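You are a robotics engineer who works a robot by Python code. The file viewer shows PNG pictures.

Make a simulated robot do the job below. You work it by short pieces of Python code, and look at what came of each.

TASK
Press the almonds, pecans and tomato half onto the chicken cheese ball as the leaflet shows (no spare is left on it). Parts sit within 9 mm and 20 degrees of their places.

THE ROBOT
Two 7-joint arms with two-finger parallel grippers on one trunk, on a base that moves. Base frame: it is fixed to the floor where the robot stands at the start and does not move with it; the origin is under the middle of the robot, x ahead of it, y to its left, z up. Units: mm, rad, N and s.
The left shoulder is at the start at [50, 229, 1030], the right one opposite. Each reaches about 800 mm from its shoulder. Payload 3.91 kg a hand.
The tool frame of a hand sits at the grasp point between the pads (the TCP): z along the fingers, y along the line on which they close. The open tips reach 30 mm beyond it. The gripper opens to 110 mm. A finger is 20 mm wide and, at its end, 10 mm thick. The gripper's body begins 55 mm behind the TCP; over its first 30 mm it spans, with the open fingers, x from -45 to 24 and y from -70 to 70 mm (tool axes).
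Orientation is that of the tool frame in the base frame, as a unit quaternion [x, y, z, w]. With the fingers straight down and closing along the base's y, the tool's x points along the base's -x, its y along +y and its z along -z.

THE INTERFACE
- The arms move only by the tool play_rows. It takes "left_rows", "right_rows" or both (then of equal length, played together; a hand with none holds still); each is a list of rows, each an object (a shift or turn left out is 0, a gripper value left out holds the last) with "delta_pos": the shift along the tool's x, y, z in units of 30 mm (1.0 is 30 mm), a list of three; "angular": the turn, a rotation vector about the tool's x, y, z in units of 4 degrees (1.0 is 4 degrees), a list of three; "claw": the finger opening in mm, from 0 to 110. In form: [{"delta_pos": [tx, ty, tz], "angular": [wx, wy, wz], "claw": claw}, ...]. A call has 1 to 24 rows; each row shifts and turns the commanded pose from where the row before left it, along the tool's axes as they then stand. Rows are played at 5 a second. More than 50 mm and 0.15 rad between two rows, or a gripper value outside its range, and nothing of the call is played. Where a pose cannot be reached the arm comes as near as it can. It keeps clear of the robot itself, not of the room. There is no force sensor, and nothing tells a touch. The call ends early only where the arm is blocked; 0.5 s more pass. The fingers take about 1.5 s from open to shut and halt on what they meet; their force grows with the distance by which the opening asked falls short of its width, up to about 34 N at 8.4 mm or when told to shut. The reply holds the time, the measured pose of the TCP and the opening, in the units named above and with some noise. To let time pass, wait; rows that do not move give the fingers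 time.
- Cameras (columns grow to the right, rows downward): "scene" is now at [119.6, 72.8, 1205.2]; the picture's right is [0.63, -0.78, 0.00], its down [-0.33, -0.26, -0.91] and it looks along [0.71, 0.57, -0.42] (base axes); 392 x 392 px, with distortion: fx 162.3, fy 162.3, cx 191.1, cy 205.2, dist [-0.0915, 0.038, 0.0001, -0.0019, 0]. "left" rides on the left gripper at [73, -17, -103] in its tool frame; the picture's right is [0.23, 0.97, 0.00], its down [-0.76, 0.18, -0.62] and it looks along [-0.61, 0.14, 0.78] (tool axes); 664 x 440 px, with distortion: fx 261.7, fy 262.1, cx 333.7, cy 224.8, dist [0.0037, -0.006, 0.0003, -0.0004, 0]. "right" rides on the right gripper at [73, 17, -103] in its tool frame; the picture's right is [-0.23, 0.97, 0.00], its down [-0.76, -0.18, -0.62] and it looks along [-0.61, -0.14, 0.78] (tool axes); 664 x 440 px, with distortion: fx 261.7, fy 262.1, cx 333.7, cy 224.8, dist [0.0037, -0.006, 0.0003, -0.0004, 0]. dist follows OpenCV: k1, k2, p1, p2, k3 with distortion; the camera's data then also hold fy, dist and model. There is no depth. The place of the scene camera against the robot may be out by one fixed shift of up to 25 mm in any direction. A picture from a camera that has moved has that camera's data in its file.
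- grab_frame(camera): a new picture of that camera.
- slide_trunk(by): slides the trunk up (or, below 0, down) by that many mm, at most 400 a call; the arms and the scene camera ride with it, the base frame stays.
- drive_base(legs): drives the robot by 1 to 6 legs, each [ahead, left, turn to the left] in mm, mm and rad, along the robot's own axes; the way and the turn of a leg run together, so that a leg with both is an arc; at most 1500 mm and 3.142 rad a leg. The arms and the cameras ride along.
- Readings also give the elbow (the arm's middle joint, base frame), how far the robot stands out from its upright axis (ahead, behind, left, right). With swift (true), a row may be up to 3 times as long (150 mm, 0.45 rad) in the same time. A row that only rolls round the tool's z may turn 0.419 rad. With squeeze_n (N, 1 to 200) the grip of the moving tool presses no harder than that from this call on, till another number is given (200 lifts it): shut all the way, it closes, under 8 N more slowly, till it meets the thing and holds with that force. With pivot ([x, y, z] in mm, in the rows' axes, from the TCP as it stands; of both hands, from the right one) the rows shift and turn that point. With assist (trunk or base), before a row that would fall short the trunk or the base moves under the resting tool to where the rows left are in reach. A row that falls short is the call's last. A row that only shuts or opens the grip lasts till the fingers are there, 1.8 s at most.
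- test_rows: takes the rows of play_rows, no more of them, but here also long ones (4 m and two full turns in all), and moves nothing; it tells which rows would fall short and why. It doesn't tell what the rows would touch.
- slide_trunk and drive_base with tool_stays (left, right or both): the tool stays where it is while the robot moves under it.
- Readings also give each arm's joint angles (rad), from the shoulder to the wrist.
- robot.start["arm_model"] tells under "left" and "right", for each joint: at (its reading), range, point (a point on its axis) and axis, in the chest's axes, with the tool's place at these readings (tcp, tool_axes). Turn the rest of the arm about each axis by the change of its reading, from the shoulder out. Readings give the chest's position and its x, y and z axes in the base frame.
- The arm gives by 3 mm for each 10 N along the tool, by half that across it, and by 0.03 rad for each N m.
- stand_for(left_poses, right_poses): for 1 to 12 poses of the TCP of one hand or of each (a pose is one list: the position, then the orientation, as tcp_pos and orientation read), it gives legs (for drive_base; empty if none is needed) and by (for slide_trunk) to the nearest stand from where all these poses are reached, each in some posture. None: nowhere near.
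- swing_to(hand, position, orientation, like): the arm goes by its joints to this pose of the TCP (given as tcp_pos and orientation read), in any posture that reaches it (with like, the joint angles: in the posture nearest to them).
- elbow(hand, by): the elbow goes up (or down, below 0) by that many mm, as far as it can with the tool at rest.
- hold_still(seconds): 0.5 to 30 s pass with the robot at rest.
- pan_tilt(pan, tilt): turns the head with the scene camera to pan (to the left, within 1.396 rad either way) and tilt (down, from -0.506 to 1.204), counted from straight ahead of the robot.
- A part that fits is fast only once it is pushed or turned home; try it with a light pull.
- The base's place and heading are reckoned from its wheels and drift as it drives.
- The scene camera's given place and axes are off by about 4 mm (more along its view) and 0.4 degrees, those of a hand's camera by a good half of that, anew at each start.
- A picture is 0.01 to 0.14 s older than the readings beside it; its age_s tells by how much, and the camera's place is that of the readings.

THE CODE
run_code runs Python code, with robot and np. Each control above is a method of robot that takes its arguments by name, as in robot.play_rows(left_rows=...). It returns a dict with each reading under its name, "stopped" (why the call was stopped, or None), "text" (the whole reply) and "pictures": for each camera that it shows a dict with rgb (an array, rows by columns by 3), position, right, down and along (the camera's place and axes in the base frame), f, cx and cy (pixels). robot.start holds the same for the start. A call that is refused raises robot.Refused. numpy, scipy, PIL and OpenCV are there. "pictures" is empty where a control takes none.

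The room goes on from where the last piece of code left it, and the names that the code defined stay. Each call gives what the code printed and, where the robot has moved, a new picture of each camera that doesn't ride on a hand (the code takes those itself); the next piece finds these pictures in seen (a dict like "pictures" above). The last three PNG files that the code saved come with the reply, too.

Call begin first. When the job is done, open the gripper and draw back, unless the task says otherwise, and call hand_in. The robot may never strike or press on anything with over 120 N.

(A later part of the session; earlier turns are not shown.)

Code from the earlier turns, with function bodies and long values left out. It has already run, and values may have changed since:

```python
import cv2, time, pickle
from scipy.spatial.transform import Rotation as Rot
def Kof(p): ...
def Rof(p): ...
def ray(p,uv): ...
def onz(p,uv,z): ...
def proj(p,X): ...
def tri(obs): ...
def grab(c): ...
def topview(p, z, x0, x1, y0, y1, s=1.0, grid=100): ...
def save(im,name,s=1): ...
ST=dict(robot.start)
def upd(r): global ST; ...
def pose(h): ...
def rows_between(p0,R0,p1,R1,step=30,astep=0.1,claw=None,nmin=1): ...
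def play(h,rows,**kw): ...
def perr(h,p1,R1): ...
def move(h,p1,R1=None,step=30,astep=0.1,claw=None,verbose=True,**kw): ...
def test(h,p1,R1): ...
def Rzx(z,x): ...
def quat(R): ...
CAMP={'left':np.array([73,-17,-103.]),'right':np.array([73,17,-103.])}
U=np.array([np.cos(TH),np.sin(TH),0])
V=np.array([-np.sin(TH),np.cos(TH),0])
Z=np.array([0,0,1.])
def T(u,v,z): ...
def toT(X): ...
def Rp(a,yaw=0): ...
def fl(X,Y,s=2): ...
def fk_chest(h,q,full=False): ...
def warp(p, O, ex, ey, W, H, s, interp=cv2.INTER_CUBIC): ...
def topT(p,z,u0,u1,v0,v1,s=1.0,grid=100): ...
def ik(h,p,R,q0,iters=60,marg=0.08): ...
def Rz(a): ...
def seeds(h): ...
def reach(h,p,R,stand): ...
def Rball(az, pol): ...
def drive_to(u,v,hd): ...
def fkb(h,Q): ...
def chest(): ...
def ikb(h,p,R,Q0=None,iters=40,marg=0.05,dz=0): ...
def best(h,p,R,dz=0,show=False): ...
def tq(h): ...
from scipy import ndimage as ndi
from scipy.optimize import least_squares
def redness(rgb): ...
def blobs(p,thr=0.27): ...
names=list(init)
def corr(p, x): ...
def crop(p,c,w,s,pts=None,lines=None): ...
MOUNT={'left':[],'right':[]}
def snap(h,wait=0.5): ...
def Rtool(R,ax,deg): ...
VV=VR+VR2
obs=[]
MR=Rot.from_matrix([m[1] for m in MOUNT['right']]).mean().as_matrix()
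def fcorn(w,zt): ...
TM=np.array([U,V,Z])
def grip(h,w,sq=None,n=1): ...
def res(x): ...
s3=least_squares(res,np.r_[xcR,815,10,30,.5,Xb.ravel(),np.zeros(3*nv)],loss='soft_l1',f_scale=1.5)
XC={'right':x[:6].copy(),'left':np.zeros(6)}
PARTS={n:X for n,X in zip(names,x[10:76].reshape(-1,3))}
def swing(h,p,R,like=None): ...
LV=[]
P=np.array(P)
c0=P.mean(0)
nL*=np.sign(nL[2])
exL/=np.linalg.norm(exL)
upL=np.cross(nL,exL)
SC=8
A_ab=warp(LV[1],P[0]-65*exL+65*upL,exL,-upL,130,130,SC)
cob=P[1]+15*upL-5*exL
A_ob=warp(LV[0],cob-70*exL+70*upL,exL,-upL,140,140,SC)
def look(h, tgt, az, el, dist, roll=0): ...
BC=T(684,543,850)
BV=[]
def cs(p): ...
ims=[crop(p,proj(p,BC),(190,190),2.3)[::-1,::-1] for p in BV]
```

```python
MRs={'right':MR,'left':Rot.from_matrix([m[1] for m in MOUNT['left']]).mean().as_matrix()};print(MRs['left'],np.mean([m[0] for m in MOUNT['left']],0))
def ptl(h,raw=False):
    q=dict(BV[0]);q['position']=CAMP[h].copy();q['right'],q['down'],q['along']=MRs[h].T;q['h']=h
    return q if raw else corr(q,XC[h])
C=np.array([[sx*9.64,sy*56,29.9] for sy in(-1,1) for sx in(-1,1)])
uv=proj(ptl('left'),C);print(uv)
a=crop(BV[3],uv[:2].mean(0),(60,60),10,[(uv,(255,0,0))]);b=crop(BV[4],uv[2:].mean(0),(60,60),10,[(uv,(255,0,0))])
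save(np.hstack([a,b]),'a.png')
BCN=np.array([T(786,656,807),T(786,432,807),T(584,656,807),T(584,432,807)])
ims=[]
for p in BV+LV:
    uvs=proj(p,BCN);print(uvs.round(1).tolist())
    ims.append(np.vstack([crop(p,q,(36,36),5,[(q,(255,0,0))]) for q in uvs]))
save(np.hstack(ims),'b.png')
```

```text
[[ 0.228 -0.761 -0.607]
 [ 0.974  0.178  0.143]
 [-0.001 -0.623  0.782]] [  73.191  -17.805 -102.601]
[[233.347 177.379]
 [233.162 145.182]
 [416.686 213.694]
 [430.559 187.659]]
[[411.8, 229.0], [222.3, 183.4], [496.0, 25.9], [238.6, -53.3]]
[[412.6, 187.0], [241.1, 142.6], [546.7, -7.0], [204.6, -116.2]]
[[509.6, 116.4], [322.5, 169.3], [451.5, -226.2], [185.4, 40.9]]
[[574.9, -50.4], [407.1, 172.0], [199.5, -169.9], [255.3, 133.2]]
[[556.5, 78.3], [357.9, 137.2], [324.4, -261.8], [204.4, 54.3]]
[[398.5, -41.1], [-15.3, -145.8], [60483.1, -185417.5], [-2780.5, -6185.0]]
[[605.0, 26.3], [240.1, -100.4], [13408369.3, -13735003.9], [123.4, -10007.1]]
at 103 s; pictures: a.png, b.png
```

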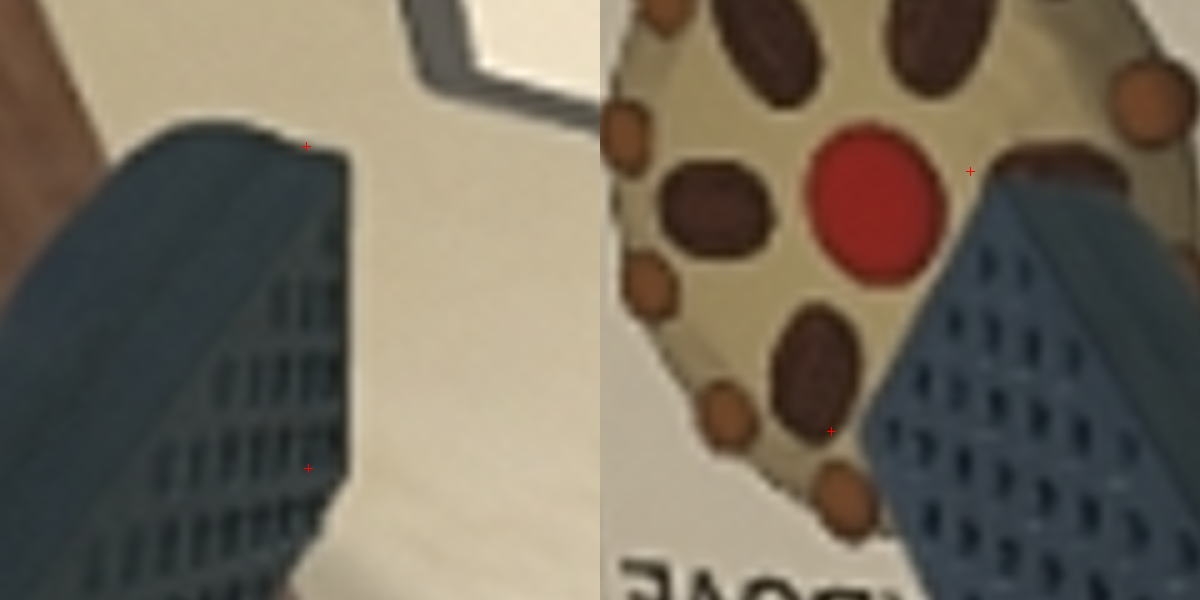

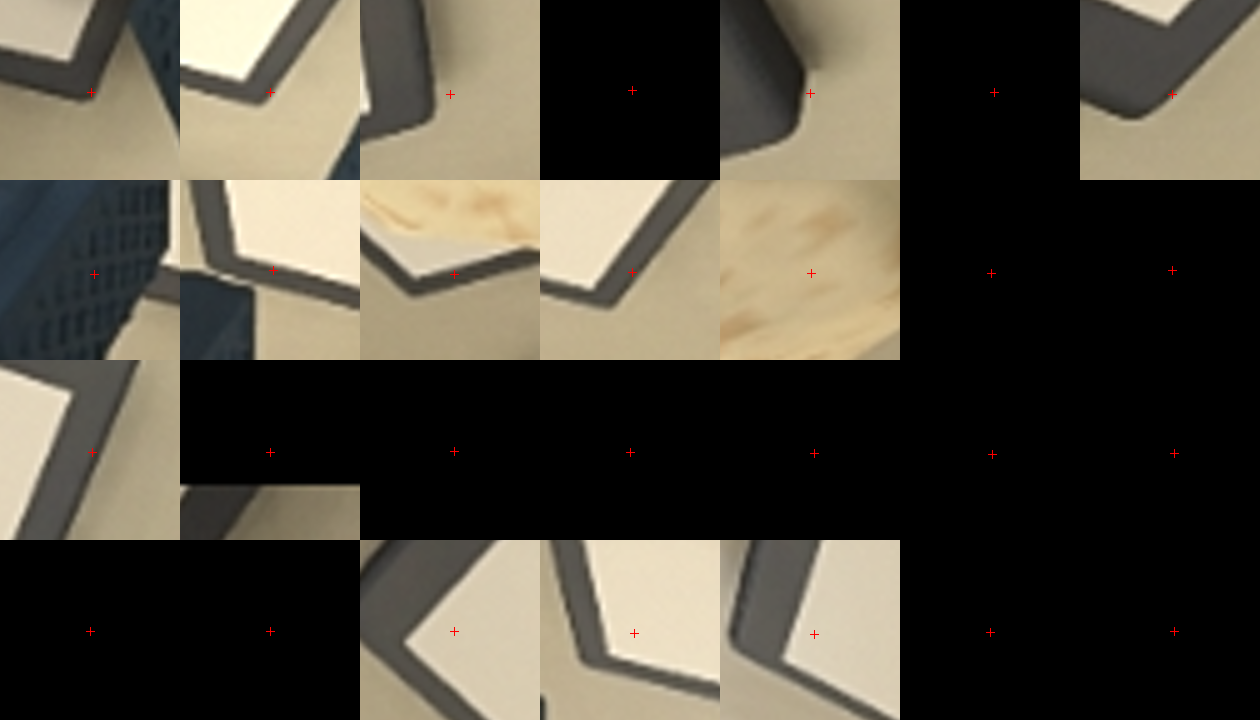

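```python
LL=BV+LV
bo=[(0,0,(407.8,223.2)),(0,2,(492.2,14.1)),(1,0,(407.4,185)),(1,1,(234.1,139.8)),(2,0,(494,120)),(2,1,(314.7,170.1)),(2,3,(175.4,42.9)),(3,1,(400.1,175.4)),(3,3,(250.3,137.4)),(4,3,(198,59.3)),(6,0,(604.2,12.7))]
FL=np.array([(237.5,178.2),(237.6,146.1),(419.6,213.8),(433.6,188.0)])
PW=np.array([PARTS[n] for n in names])@TM
no=[]
for vi,p in enumerate(LL):
    pp=proj(p,PW)
    for b in blobs(p):
        d=np.linalg.norm(pp-b['uv'],axis=1);i=int(np.argmin(d))
        if d[i]<9 and names[i] not in('A0',) and np.sort(d)[1]>14: no.append((vi,i,b['uv']))
print(len(no))
def res(x):
    Xb=np.c_[x[7:15].reshape(4,2),np.full(4,x[6])]@TM;dv=x[15:].reshape(-1,3);ps=[corr(p,x[:6]) for p in LL]
    r=[(proj(ps[v],Xb[i]+dv[v])-uv)/.4 for v,i,uv in bo]+[(proj(ps[v],PW[i]+dv[v])-uv)/1.2 for v,i,uv in no]
    f=(proj(corr(ptl('left',True),x[:6]),C)-FL)/.3
    return np.r_[np.ravel(r),f.ravel(),x[:3]/4,x[3:6]/.006,dv.ravel()/.8]
s4=least_squares(res,np.r_[np.zeros(6),807,toT(BCN)[:,:2].ravel(),np.zeros(3*len(LL))],loss='soft_l1',f_scale=1.5)
x=s4.x;print(x[:3],np.degrees(x[3:6]),x[6],x[7:15].reshape(4,2),x[15:].reshape(-1,3).T);print(s4.fun[:22]*.4,s4.fun[22:22+2*len(no)]*1.2)
XC['left']=x[:6].copy();BOARD=np.c_[x[7:15].reshape(4,2),np.full(4,x[6])];print(BOARD.mean(0))
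for p,d in zip(LL,x[15:].reshape(-1,3)): p['position']=p['position']-d
```

```text
19
[-3.389 -0.09  -0.564] [0.057 0.413 0.255] 811.7755273551893 [[779.067 645.332]
 [777.799 425.949]
 [579.1   646.186]
 [578.406 427.576]] [[-0.782  0.411  0.606 -0.249  0.8   -0.     0.166]
 [-0.111  0.143 -1.144  0.99   0.083 -0.    -1.921]
 [ 0.856  0.466 -0.122 -0.213  0.269  0.     0.487]]
[-0.275  0.009 -0.     0.    -0.183  0.004  0.241  0.101  0.177 -0.213  0.043  0.368 -0.042 -0.021 -0.473  0.199  0.356 -0.029 -0.101 -0.097  0.031  0.019] [ 0.182 -0.015  0.614 -0.058  0.708  0.097  0.345  0.713  0.125 -0.945 -0.072 -0.605  0.107 -0.606 -0.78   0.122  0.121 -0.35   0.53  -0.703 -0.371  0.325
 -0.709  0.142  0.191 -0.291  0.322 -0.295 -0.064  0.085  0.018  0.54  -0.256 -0.132  1.062 -0.578  0.614  0.085]
[678.593 536.261 811.776]
at 103 s; pictures: none, as the robot has not moved
```

```python
def outline(p,c3):
    pc=cs(p);c=proj(pc,c3);f=p['rgb'].astype(float)
    red=cv2.GaussianBlur(redness(p['rgb']),(0,0),.6);lum=cv2.GaussianBlur(f.mean(2),(0,0),.6)
    out=[]
    d0=ray(pc,c);e1=np.cross(d0,Z+.01*U);e1/=np.linalg.norm(e1);e2=np.cross(d0,e1)
    for a in np.radians(np.arange(0,360,3)):
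        rr=np.arange(35,72,.2);uv=proj(pc,c3+np.outer(rr,np.cos(a)*e1+np.sin(a)*e2))
        if uv[:,1].min()<1: continue
        v=ndi.map_coordinates(red,uv[:,::-1].T,order=1)
        g=ndi.gaussian_filter1d(v,3,order=1)
        k=np.nonzero(v>0.165)[0]
        if not len(k): continue
        # first place from inside where the colour leaves the ball's
        j=np.argmax(v<0.15)
        if j<8 or j>len(rr)-10: continue
        j=j-8+np.argmin(g[j-8:j+8])
        if g[j]<-0.0025: out.append(uv[j])
    return np.array(out)
BC=T(678.6,536.3,852)
OL=[outline(p,BC) for p in BV]
ims=[crop(p,proj(cs(p),BC),(190,190),2.3,[(o,(255,0,0))])[::-1,::-1] for p,o in zip(BV,OL)]
while len(ims)%3: ims.append(ims[0]*0)
save(np.vstack([np.hstack(ims[i:i+3]) for i in range(0,len(ims),3)]),'a.png')
```

```text
at 103 s; pictures: a.png
```

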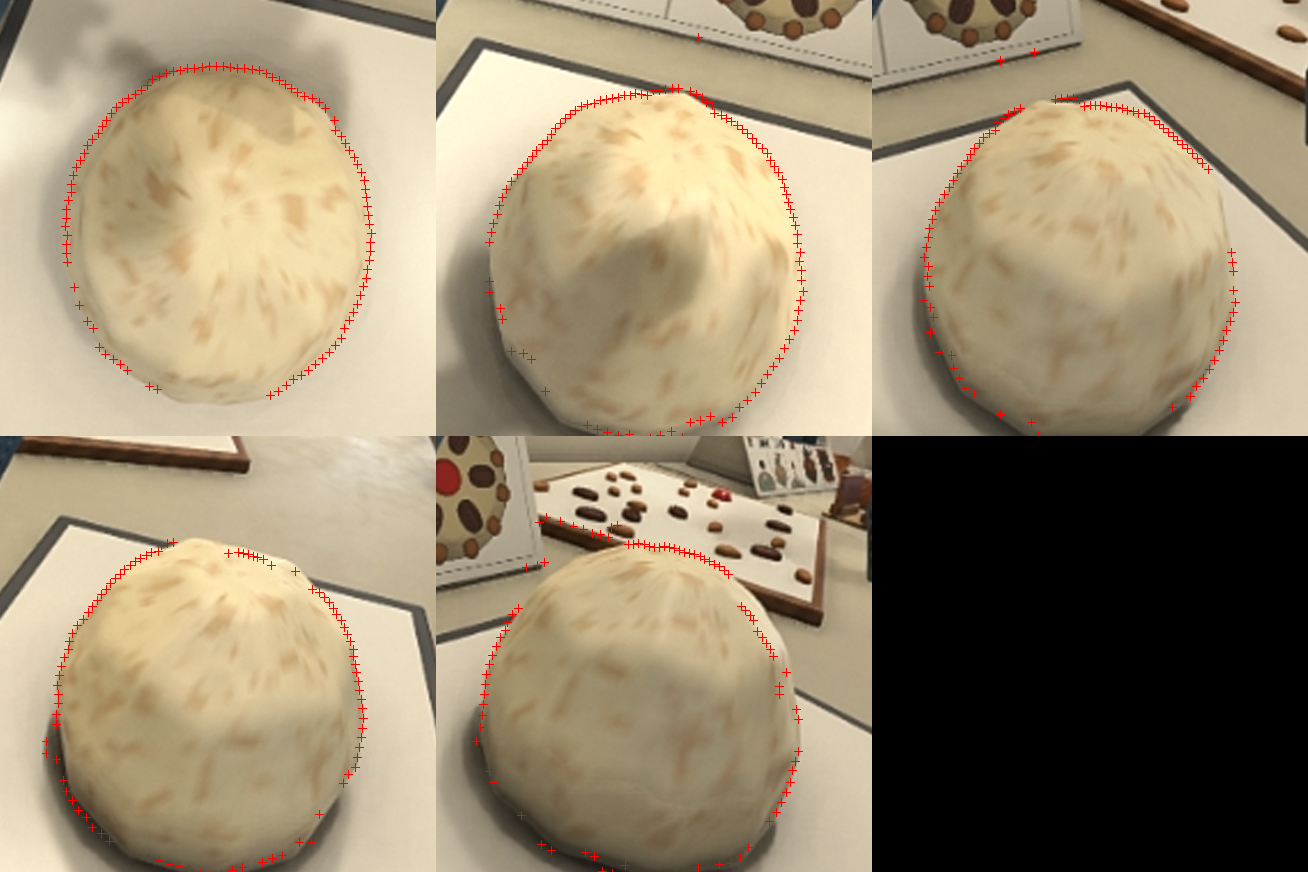

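```python
RAYS=[]
for p,o in zip(BV,OL):
    pc=cs(p);d=ray(pc,o);RAYS.append((toT(pc['position']),toT(d)))
ts=np.arange(150,320,.7)
ang=np.radians(np.arange(0,121,10.))
def sd(x,O,D):
    X=O+D[:,None]*ts[None,:,None]
    r=np.hypot(X[...,0]-x[0],X[...,1]-x[1]);z=X[...,2]-850
    s=(r[...,None]*np.sin(ang)+z[...,None]*np.cos(ang)-x[2:]).max(2)
    s=np.maximum(s,811.8-X[...,2])
    j=s.argmin(1);k=np.arange(len(D))
    return s[k,j],r[k,j],z[k,j]+850,X[k,j]
def res(x): return np.r_[np.concatenate([sd(x,*R_)[0] for R_ in RAYS]),(x[2:-2]+x[4:]-2*x[3:-1])*.3]
s5=least_squares(res,np.r_[678.6,536.3,np.full(len(ang),52.)],loss='cauchy',f_scale=1,diff_step=1e-4)
print(s5.x, np.median(np.abs(s5.fun)))
im=np.full((900,800,3),255,np.uint8)
cols=[(255,0,0),(0,160,0),(0,0,255),(200,0,200),(0,170,170)]
f=lambda r,z:(int(40+r*8),int(860-(z-810)*8))
for g in range(0,81,10): cv2.line(im,f(g,810),f(g,915),(220,220,220));cv2.putText(im,str(g),f(g,807),0,.5,(0,0,0))
for g in range(810,916,10): cv2.line(im,f(0,g),f(80,g),(220,220,220));cv2.putText(im,str(g),f(-4.5,g),0,.5,(0,0,0))
for R_,c in zip(RAYS,cols):
    s_,r,z,X=sd(s5.x,*R_)
    for a,b in zip(r,z): cv2.circle(im,f(a,b),3,c,-1)
save(im,'a.png')
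```

```text
[679.284 535.534  52.91   48.25   44.057  41.243  43.332  43.661  42.709  55.08   66.54   69.473  82.868  68.049  60.369] 1.4430720879307053
at 103 s; pictures: a.png
```

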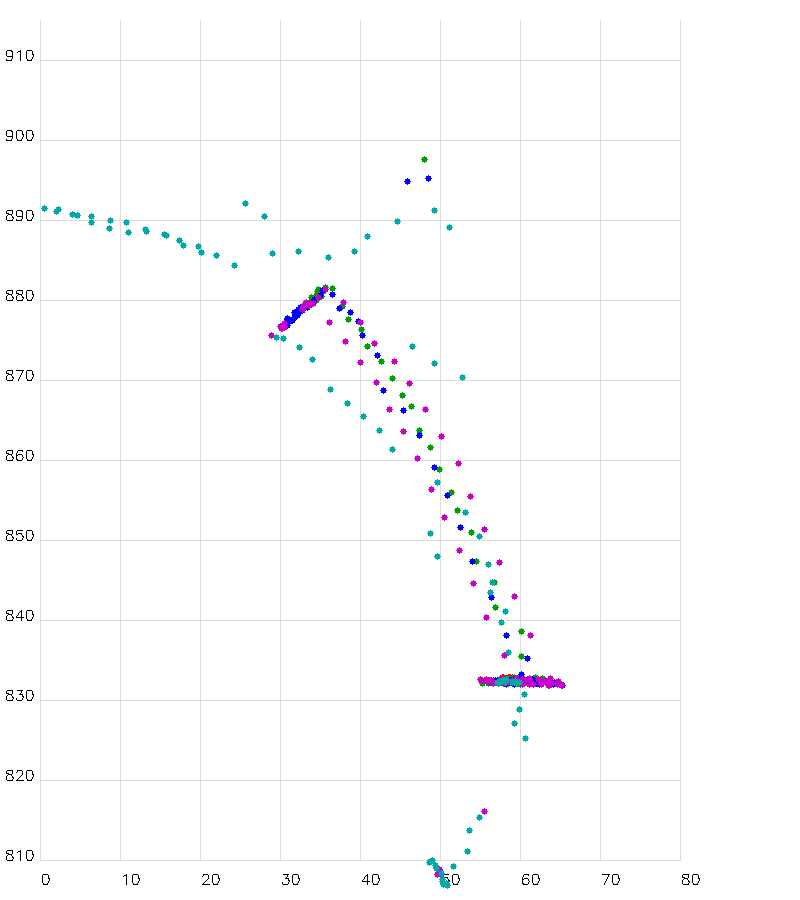

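```python
for az,el,ds in((90,8,260),(110,8,260),(135,8,260),(70,10,260)):
    p,R=look('left',BC,az,el,ds);print(az,el,toT(p),toT(p+R@CAMP['left']),toT(p-190*R[:,2]),test('left',p,R)[:160])
```

```text
90 8 [686.558 669.431 914.711] [678.6   793.77  888.185] [703.118 843.662 988.667] every row is in reach
110 8 [640.545 664.124 914.711] [590.54  778.242 888.185] [596.515 833.511 988.667] every row is in reach
135 8 [590.089 636.065 914.711] [496.541 718.359 888.185] [478.599 770.974 988.667] every row is in reach
70 10 [730.836 656.548 919.319] [766.174 776.908 897.149] [805.068 812.082 999.311] every row is in reach
at 103 s; pictures: scene
```

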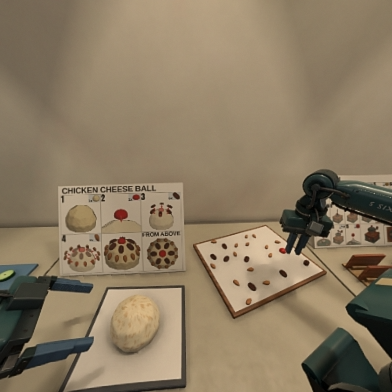

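```python
SV=[]
for az,el,ds in((135,6,250),(90,6,250)):
    p,R=look('left',BC,az,el,ds)
    t=test('left',p,R)
    if 'every' not in t: print(t);continue
    move('left',p,R,step=30);SV.append(snap('left'));print(toT(ST['left_elbow']))
ims=[]
for p in SV:
    pc=cs(p);d=BC-pc['position'];d[2]=0;d/=np.linalg.norm(d);e=np.cross(d,Z)
    O=T(679.3,535.5,910)-80*e
    im=warp(pc,O,e,-Z,160,115,8)
    for g in range(-70,71,10): cv2.line(im,((g+80)*8,0),((g+80)*8,15),(255,0,0));cv2.putText(im,str(g),((g+80)*8-10,28),0,.45,(255,0,0))
    for g in range(800,910,10):
        cv2.putText(im,str(g),(2,(910-g)*8+4),0,.45,(255,0,0))
        for a in range(-70,71,10): cv2.drawMarker(im,((a+80)*8,(910-g)*8),(255,0,0),cv2.MARKER_CROSS,5,1)
    ims.append(im)
save(ims[0],'a.png');save(ims[1],'b.png')
```

```text
left at [387.1, 777.4, 906.8] err (array([-0.3,  1.3, -2.2]), 0.28) open 109.9 t 104.5
[ 245.742  945.873 1033.9  ]
left at [464.1, 829.9, 909.9] err (array([-1.3, -2.3,  0.9]), 0.24) open 109.9 t 107.1
[410.249 908.08  974.   ]
at 108 s; pictures: scene, a.png, b.png
```

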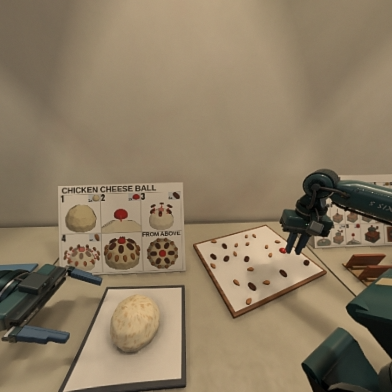

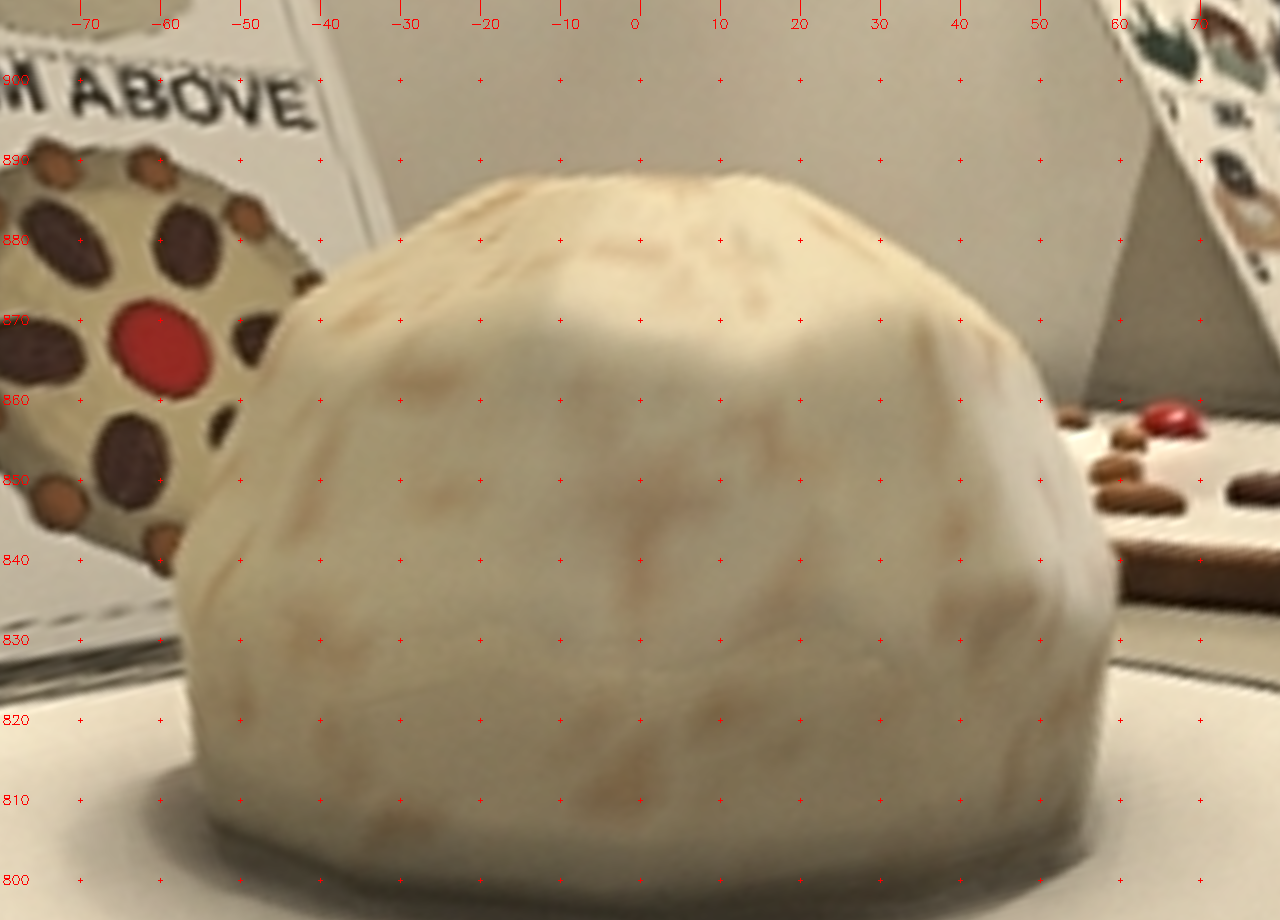

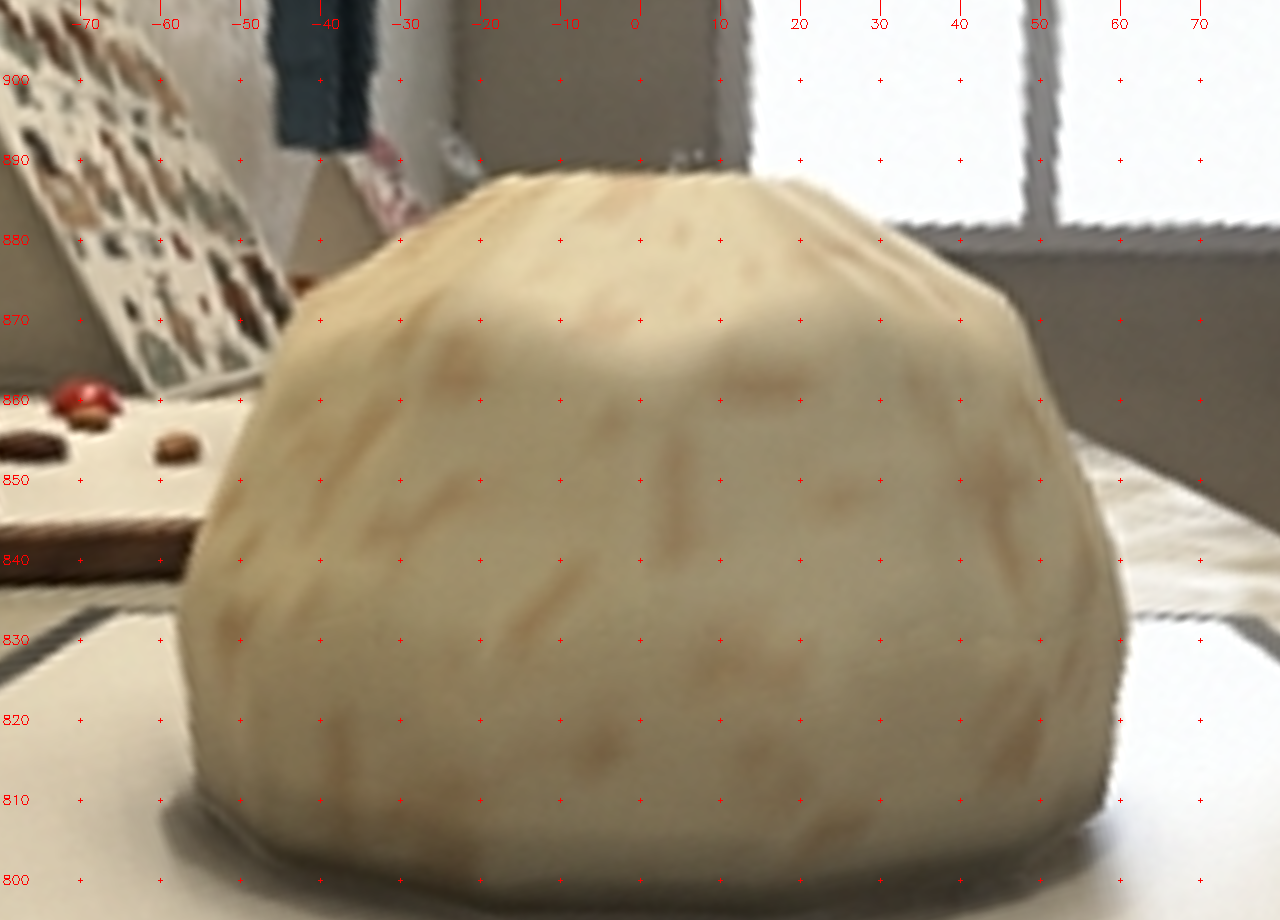

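```python
def planes(x):
    # x: u,v,phase,ztop,th1,d1,th2,d2,th3,d3 ; offsets from (u,v,835)
    N=[[0,0,1]];D=[x[3]-835]
    for th,d,n,off in((x[4],x[5],6,30),(x[6],x[7],12,15),(x[8],x[9],12,0)):
        for k in range(n):
            a=np.radians(x[2]+off+360/n*k);t=np.radians(th)
            N.append([np.sin(t)*np.cos(a),np.sin(t)*np.sin(a),np.cos(t)]);D.append(d)
    N.append([0,0,-1]);D.append(835-811.8)
    return np.array(N),np.array(D)
# outline points read off the two side views (plane coordinates of the 8 px/mm pictures)
sa=[(520,176),(600,175),(680,175),(740,174),(800,187),(860,222),(920,261),(980,308),(1025,355),(1055,420),(1090,485),(1117,545),(1117,600),(1104,700),(1095,780),(480,190),(420,222),(360,257),(300,295),(265,360),(225,450),(185,530),(175,590),(187,680),(197,770)]
sb=[(510,175),(600,171),(700,173),(790,178),(860,210),(930,250),(1000,290),(1035,360),(1075,450),(1110,540),(1127,620),(1118,720),(1105,805),(460,200),(400,234),(340,272),(300,300),(265,375),(228,465),(192,550),(178,600),(185,700),(195,780)]
RAYS2=list(RAYS)
for p,ss in zip(SV,(sa,sb)):
    pc=cs(p);d=BC-pc['position'];d[2]=0;d/=np.linalg.norm(d);e=np.cross(d,Z);O=T(679.3,535.5,910)-80*e
    X=np.array([O+a/8*e-b/8*Z for a,b in ss]);D=X-pc['position'];D/=np.linalg.norm(D,axis=1,keepdims=True)
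    RAYS2.append((toT(pc['position']),toT(D)))
def sd(x,O,D):
    N,dd=planes(x);c=np.array([x[0],x[1],835])
    a=(O-c)@N.T-dd;b=D@N.T
    return (a[None,None]+b[:,None,:]*ts[None,:,None]).max(2).min(1)
W=[1,1,1,1,1,2,2]
def res(x): return np.r_[np.concatenate([w*sd(x[:10]+np.r_[x[10+2*i:12+2*i],np.zeros(8)],*R_) for i,(R_,w) in enumerate(zip(RAYS2,W))]),x[10:]*2]
for ph in (0,-15,15,30):
    s5=least_squares(res,np.r_[678,535.7,ph,888,30,54,68,53,100,56,np.zeros(14)],loss='cauchy',f_scale=.7,diff_step=None,x_scale=1)
    print(s5.x[:10],s5.cost,np.median(np.abs(s5.fun)))
    if ph==0: BX=s5.x[:10].copy();print(s5.x[10:])
```

```text
[678.28  535.523  -0.949 887.526  34.831  52.475  67.872  53.896 100.437  55.532] 95.9174223425078 0.33292421086204627
[ 0.373 -0.105  0.11  -0.196  0.096 -0.055 -0.94   0.115  0.059  1.014 -0.048 -0.031 -0.277  0.324]
[677.588 536.626 -16.002 887.529  32.452  52.944  66.348  53.638 101.255  55.085] 129.71343050229336 0.5598135156688215
[677.48  536.498   9.377 887.452  34.494  53.037  66.715  53.798 100.     55.082] 117.78055048397933 0.4980219337660756
[678.459 535.508  29.176 887.289  33.95   53.319  67.629  53.805 100.181  55.606] 122.29210151022421 0.3977595701589287
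at 108 s; pictures: none, as the robot has not moved
```

```python
from scipy.spatial import HalfspaceIntersection, ConvexHull
def ball_edges(x):
    N,D=planes(x);hs=HalfspaceIntersection(np.c_[N,-D],np.zeros(3));Vx=hs.intersections
    polys=[]
    for n,d in zip(N,D):
        v=Vx[np.abs(Vx@n-d)<1e-4]
        if len(v)<3: continue
        c=v.mean(0);e1=v[0]-c;e1/=np.linalg.norm(e1);e2=np.cross(n,e1)
        v=v[np.argsort(np.arctan2((v-c)@e2,(v-c)@e1))];polys.append((n,np.r_[v,v[:1]]+[x[0],x[1],835]))
    return polys
B0=BX.copy();B0[:3]=0
pol=ball_edges(B0)
def nrm(az,th): a=np.radians(az);t=np.radians(th);return np.array([np.sin(t)*np.cos(a),np.sin(t)*np.sin(a),np.cos(t)])
def mer(az,th): a=np.radians(az);t=np.radians(th);return np.array([np.cos(t)*np.cos(a),np.cos(t)*np.sin(a),-np.sin(t)])
def part_c(az,th,d,s,h): return np.array([0,0,835])+nrm(az,th)*(d+h)+mer(az,th)*s
def lcam(X,c):
    az,el,inv,sc,u0,v0=c;w=nrm(az,90-el);e=np.array([-np.sin(np.radians(az)),np.cos(np.radians(az)),0]);up=np.cross(w,e)
    Y=np.array(X)-[0,0,850];k=sc/(1-(Y@w)*inv)
    return np.stack([u0+k*(Y@e),v0-k*(Y@up)],-1)
ob_p={150:(495,418),90:(268,336),210:(746,353),30:(290,183),270:(768,205)}
ob_a={135:(372,666),165:(598,674),105:(182,600),195:(803,623),75:(82,492),225:(934,521)}
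ob_b={75+0:None}
bot=[(75,795),(172,901),(368,972),(605,980),(820,925),(950,822)]
rb=np.hypot(*pol[-1][1][0,:2]);print('bottom r',rb)
ab_p=[(754,517),(635,312),(397,314),(279,521),(400,728),(638,725)]
ab_a=[(882,419),(781,249),(610,151),(418,152),(247,254),(149,425),(150,621),(250,793),(423,891),(617,888),(787,785),(885,614)]
rp=np.mean(np.linalg.norm(ab_p-np.mean(ab_p,0),axis=1));ra=np.mean(np.linalg.norm(ab_a-np.mean(ab_a,0),axis=1));print(rp,ra)
def res(x):
    c=x[:6];r=[lcam(part_c(a,BX[4],BX[5],x[6],3.5),c)-uv for a,uv in ob_p.items()]+[lcam(part_c(a,BX[6],BX[7],x[7],3.),c)-uv for a,uv in ob_a.items()]
    r+=[(lcam([rb*np.cos(np.radians(a)),rb*np.sin(np.radians(a)),811.8],c)-uv)*.5 for a,uv in zip((75,105,135,165,195,225),bot)]
    r+=[lcam([0,0,887.5+3],c)-(518,200)]
    return np.ravel(r)
s6=least_squares(res,[153,35,0.001,8,520,560,0,0]);print(s6.x,s6.fun.round(0))
im=A_ob.copy();c=s6.x[:6]
for n,v in pol:
    if n@nrm(c[0],90-c[1])>0: cv2.polylines(im,[lcam(v,c).astype(np.int32)],False,(0,0,255),1,cv2.LINE_AA)
for a in range(30,360,60): cv2.drawMarker(im,tuple(lcam(part_c(a,BX[4],BX[5],s6.x[6],3.5),c).astype(int)),(0,255,0))
for a in range(15,360,30): cv2.drawMarker(im,tuple(lcam(part_c(a,BX[6],BX[7],s6.x[7],3),c).astype(int)),(0,255,0))
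save(im,'a.png')
print(part_c(0,BX[4],BX[5],s6.x[6],3.5),part_c(0,BX[6],BX[7],s6.x[7],3))
ims=[crop(cs(p),proj(cs(p),BC),(190,190),3.4,None,[(proj(cs(p),v@TM),(0,0,255)) for n,v in ball_edges(BX) if (n@TM)@(p['position']-v[0]@TM)>0])[::-1,::-1] for p in (BV[0],BV[3],BV[4],SV[1])]
save(np.vstack([np.hstack(ims[:2]),np.hstack(ims[2:])]),'b.png')
```

```text
bottom r 54.03422125790006
238.2090578406226 380.20578788555673
[154.251  32.399  -0.      8.331 517.319 479.172   1.751   1.654] [ 2.  0.  1. -1. -1.  1. -3.  2. -0. -1.  1.  1.  1.  2.  2. -1.  1.  0.  0. -3.  0.  2. -1. -0.  3.  2.  1. -0. -2.  0. -5.  2. -3.  3. -1. -4.]
[ 33.407   0.    879.946] [ 53.328   0.    854.899]
at 108 s; pictures: a.png, b.png
```

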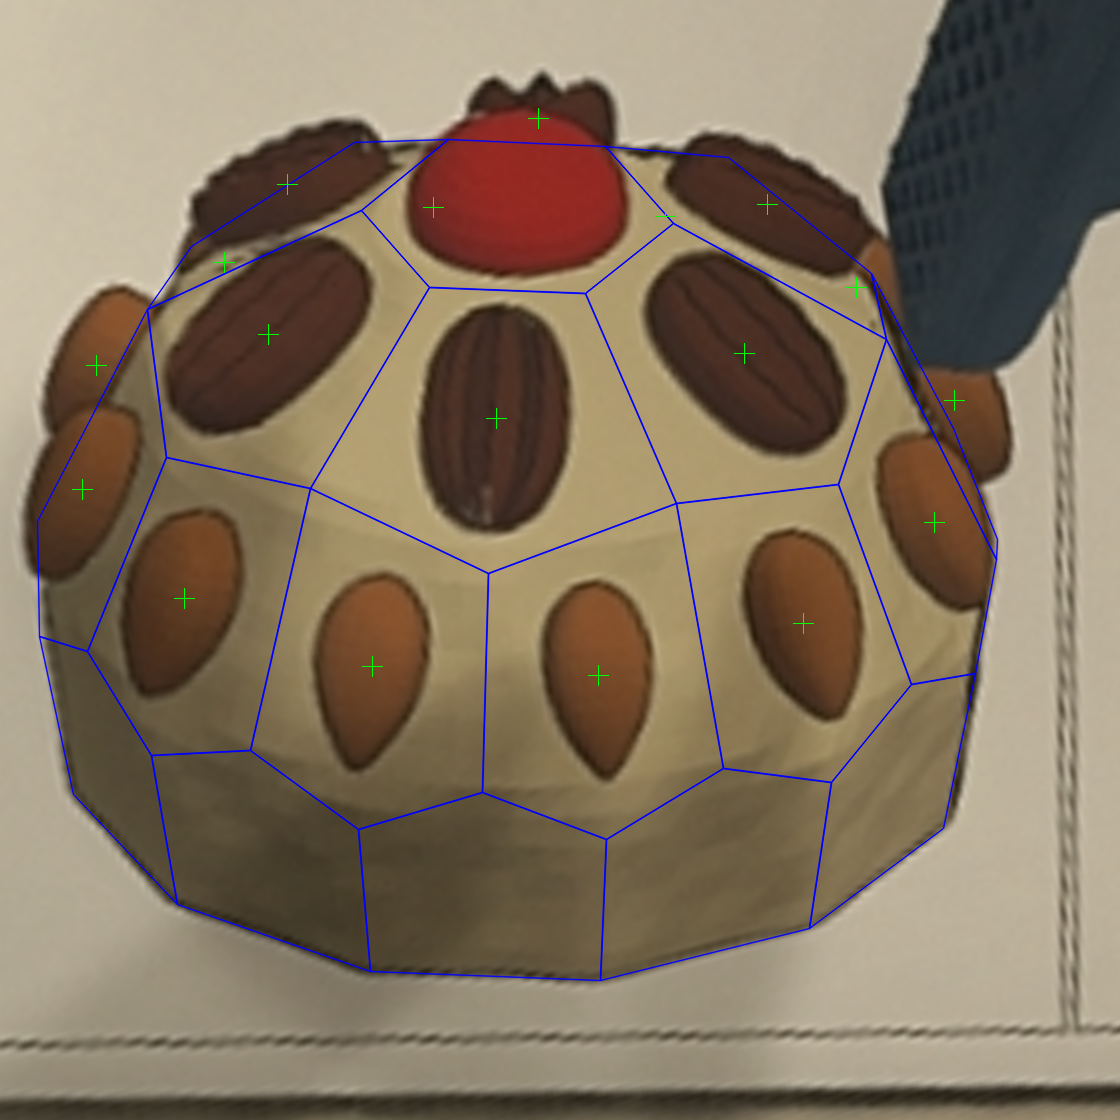

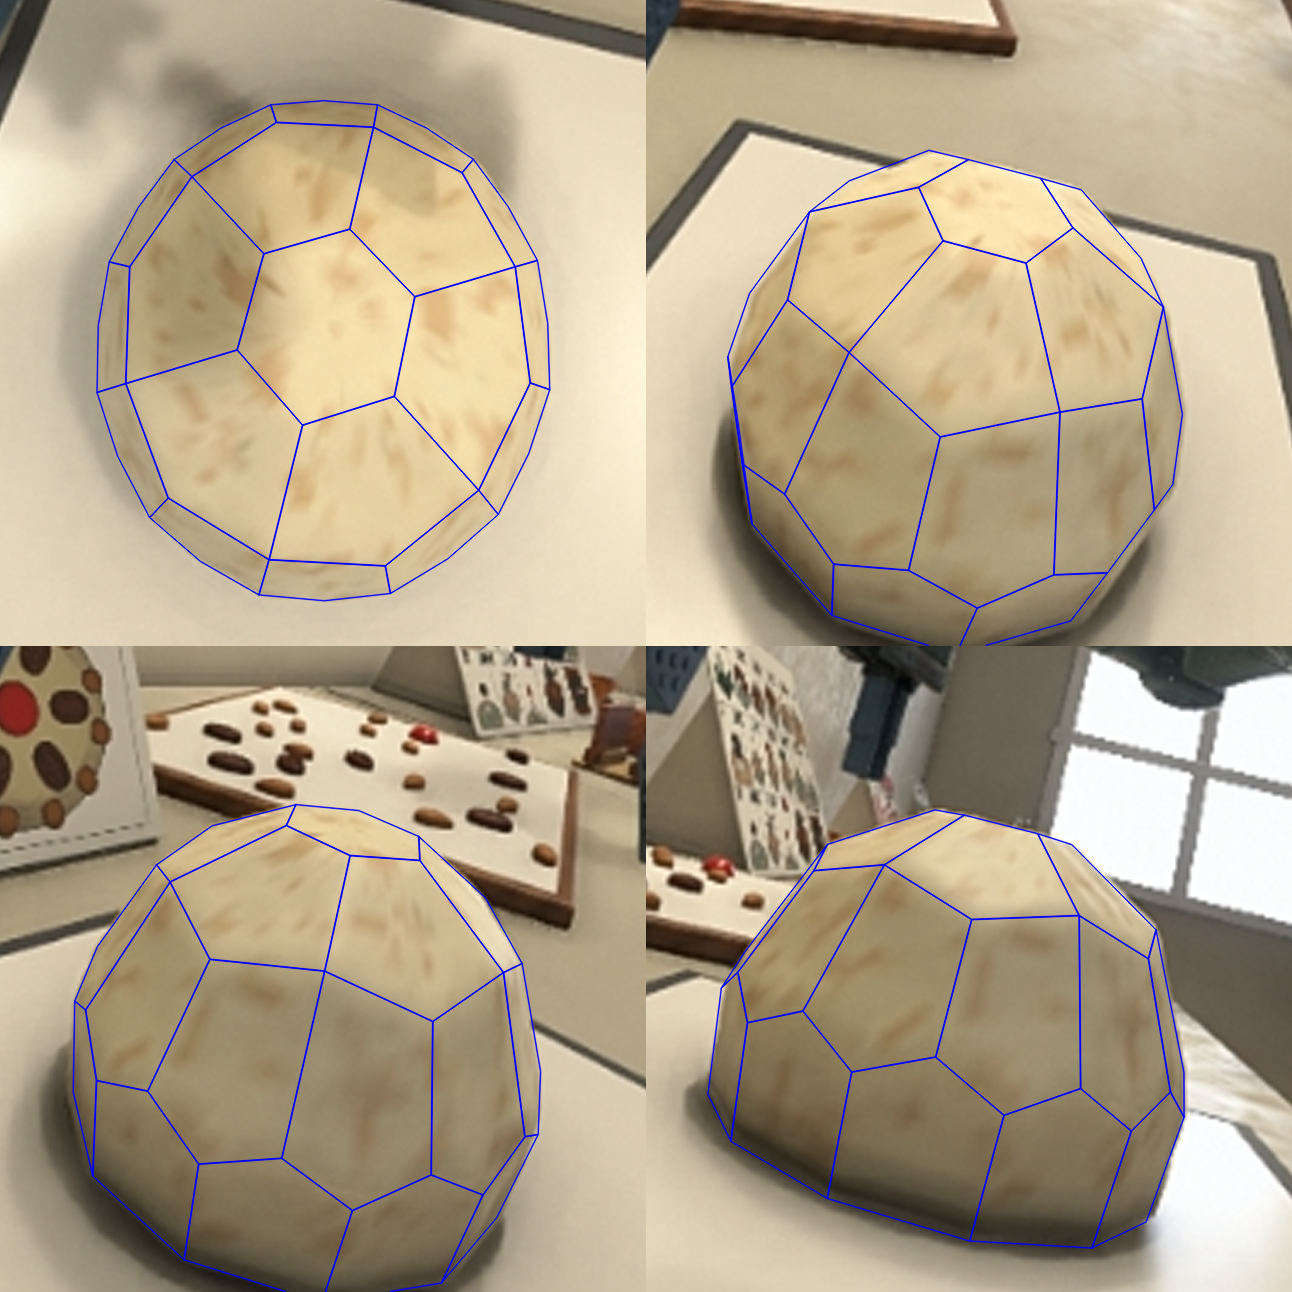

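```python
ps=[snap('right') for i in range(8)]
print('cam pos sd',np.std([p['position'] for p in ps],0),'axes',np.std([p['along'] for p in ps],0))
print('tcp sd',np.std([p['tcp'][0] for p in ps],0),np.std([p['tcp'][1][:,2] for p in ps],0))
print(np.mean([p['tcp'][1].T@(p['position']-p['tcp'][0]) for p in ps],0))
print(toT(np.mean([p['tcp'][0] for p in ps],0)))
dvs=s3.x[76:].reshape(-1,3)
TC=np.array([T(967,357,811),T(1080,12,811),T(815,-57,811),T(700,280,811)])
ims=[];lst=[]
for vi,p in enumerate(VV):
    pc=cs(p);uvs=proj(pc,TC+dvs[vi])
    for ci,q in enumerate(uvs):
        if 15<q[0]<650 and 15<q[1]<240 and (TC[ci]-pc['position'])@pc['along']>0:
            im=crop(p,q,(36,36),6,[(q,(255,0,0))]);cv2.putText(im,f'{vi},{ci}',(3,14),0,.5,(0,0,255));ims.append(im);lst.append((vi,ci,q))
while len(ims)%6: ims.append(ims[0]*0)
save(np.vstack([np.hstack(ims[i:i+6]) for i in range(0,len(ims),6)]),'a.png')
```

```text
cam pos sd [0. 0. 0.] axes [0. 0. 0.]
tcp sd [0. 0. 0.] [0. 0. 0.]
[  73.968   16.252 -102.168]
[803.473  89.717 942.9  ]
at 112 s; pictures: scene, a.png
```

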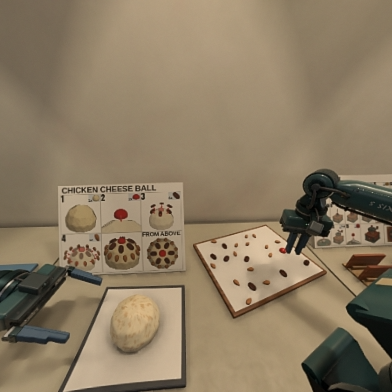

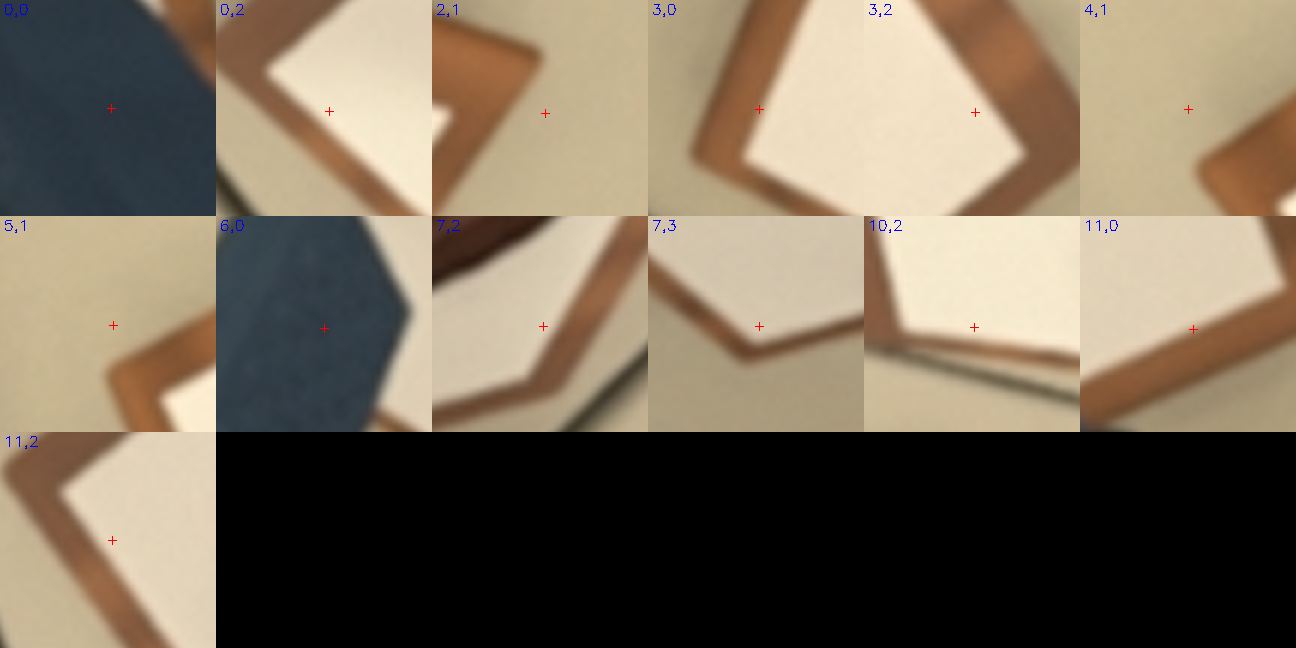

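```python
offs={(0,2):(266-329,71-111),(2,1):(452-545,113-113),(3,0):(742-759,158-109),(3,2):(1026-975,154-112),(4,1):(1277-1188,206-109),(5,1):(159-113,397-325),(7,2):(528-543,377-326),(10,2):(902-974,331-327),(11,0):(1286-1193,287-329),(11,2):(59-112,490-540)}
def pv(vi):
    q=cs({**VV[vi],'h':'right'});q['position']=q['position']-dvs[vi];return q
for ci in range(3):
    o=[(pv(vi),q+np.array(offs[(vi,c)])/6) for vi,c,q in lst if c==ci and (vi,c) in offs]
    X,e=tri(o);print(ci,toT(X),e)
# close-ups of parts, seen in the tray plane
ims=[]
for n in names:
    X=PARTS[n]@TM;bestv=None
    for vi in range(len(VV)):
        p=pv(vi);d=X-p['position'];ds=np.linalg.norm(d);uv=proj(p,X)
        if any(o[0]==vi and o[1]==names.index(n) for o in obs):
            sc=ds/(-d[2]/ds)**2
            if bestv is None or sc<bestv[0]: bestv=(sc,vi)
    p=pv(bestv[1]) if n!='A0' else cs(BV[0])
    im=warp(p,T(PARTS[n][0]+22,PARTS[n][1]+22,815),-V,-U,44,44,5);cv2.putText(im,n,(3,14),0,.5,(0,0,255));cv2.drawMarker(im,(110,110),(0,0,255),cv2.MARKER_CROSS,8);ims.append(im)
while len(ims)%6: ims.append(ims[0]*0)
save(np.vstack([np.hstack(ims[i:i+6]) for i in range(0,len(ims),6)]),'a.png')
```

```text
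0 [962.384 368.788 812.161] [array([-0.2,  0. ]), array([-0.2, -0.1])]
1 [1072.239   24.946  813.135] [array([-0.1,  0. ]), array([ 0.1, -0. ]), array([-0.1,  0. ])]
2 [805.735 -61.351 812.715] [array([-0. , -0.2]), array([-0.3, -0.2]), array([0.5, 0.3]), array([ 0.5, -0.2]), array([-0.4, -0.3])]
at 112 s; pictures: a.png
```

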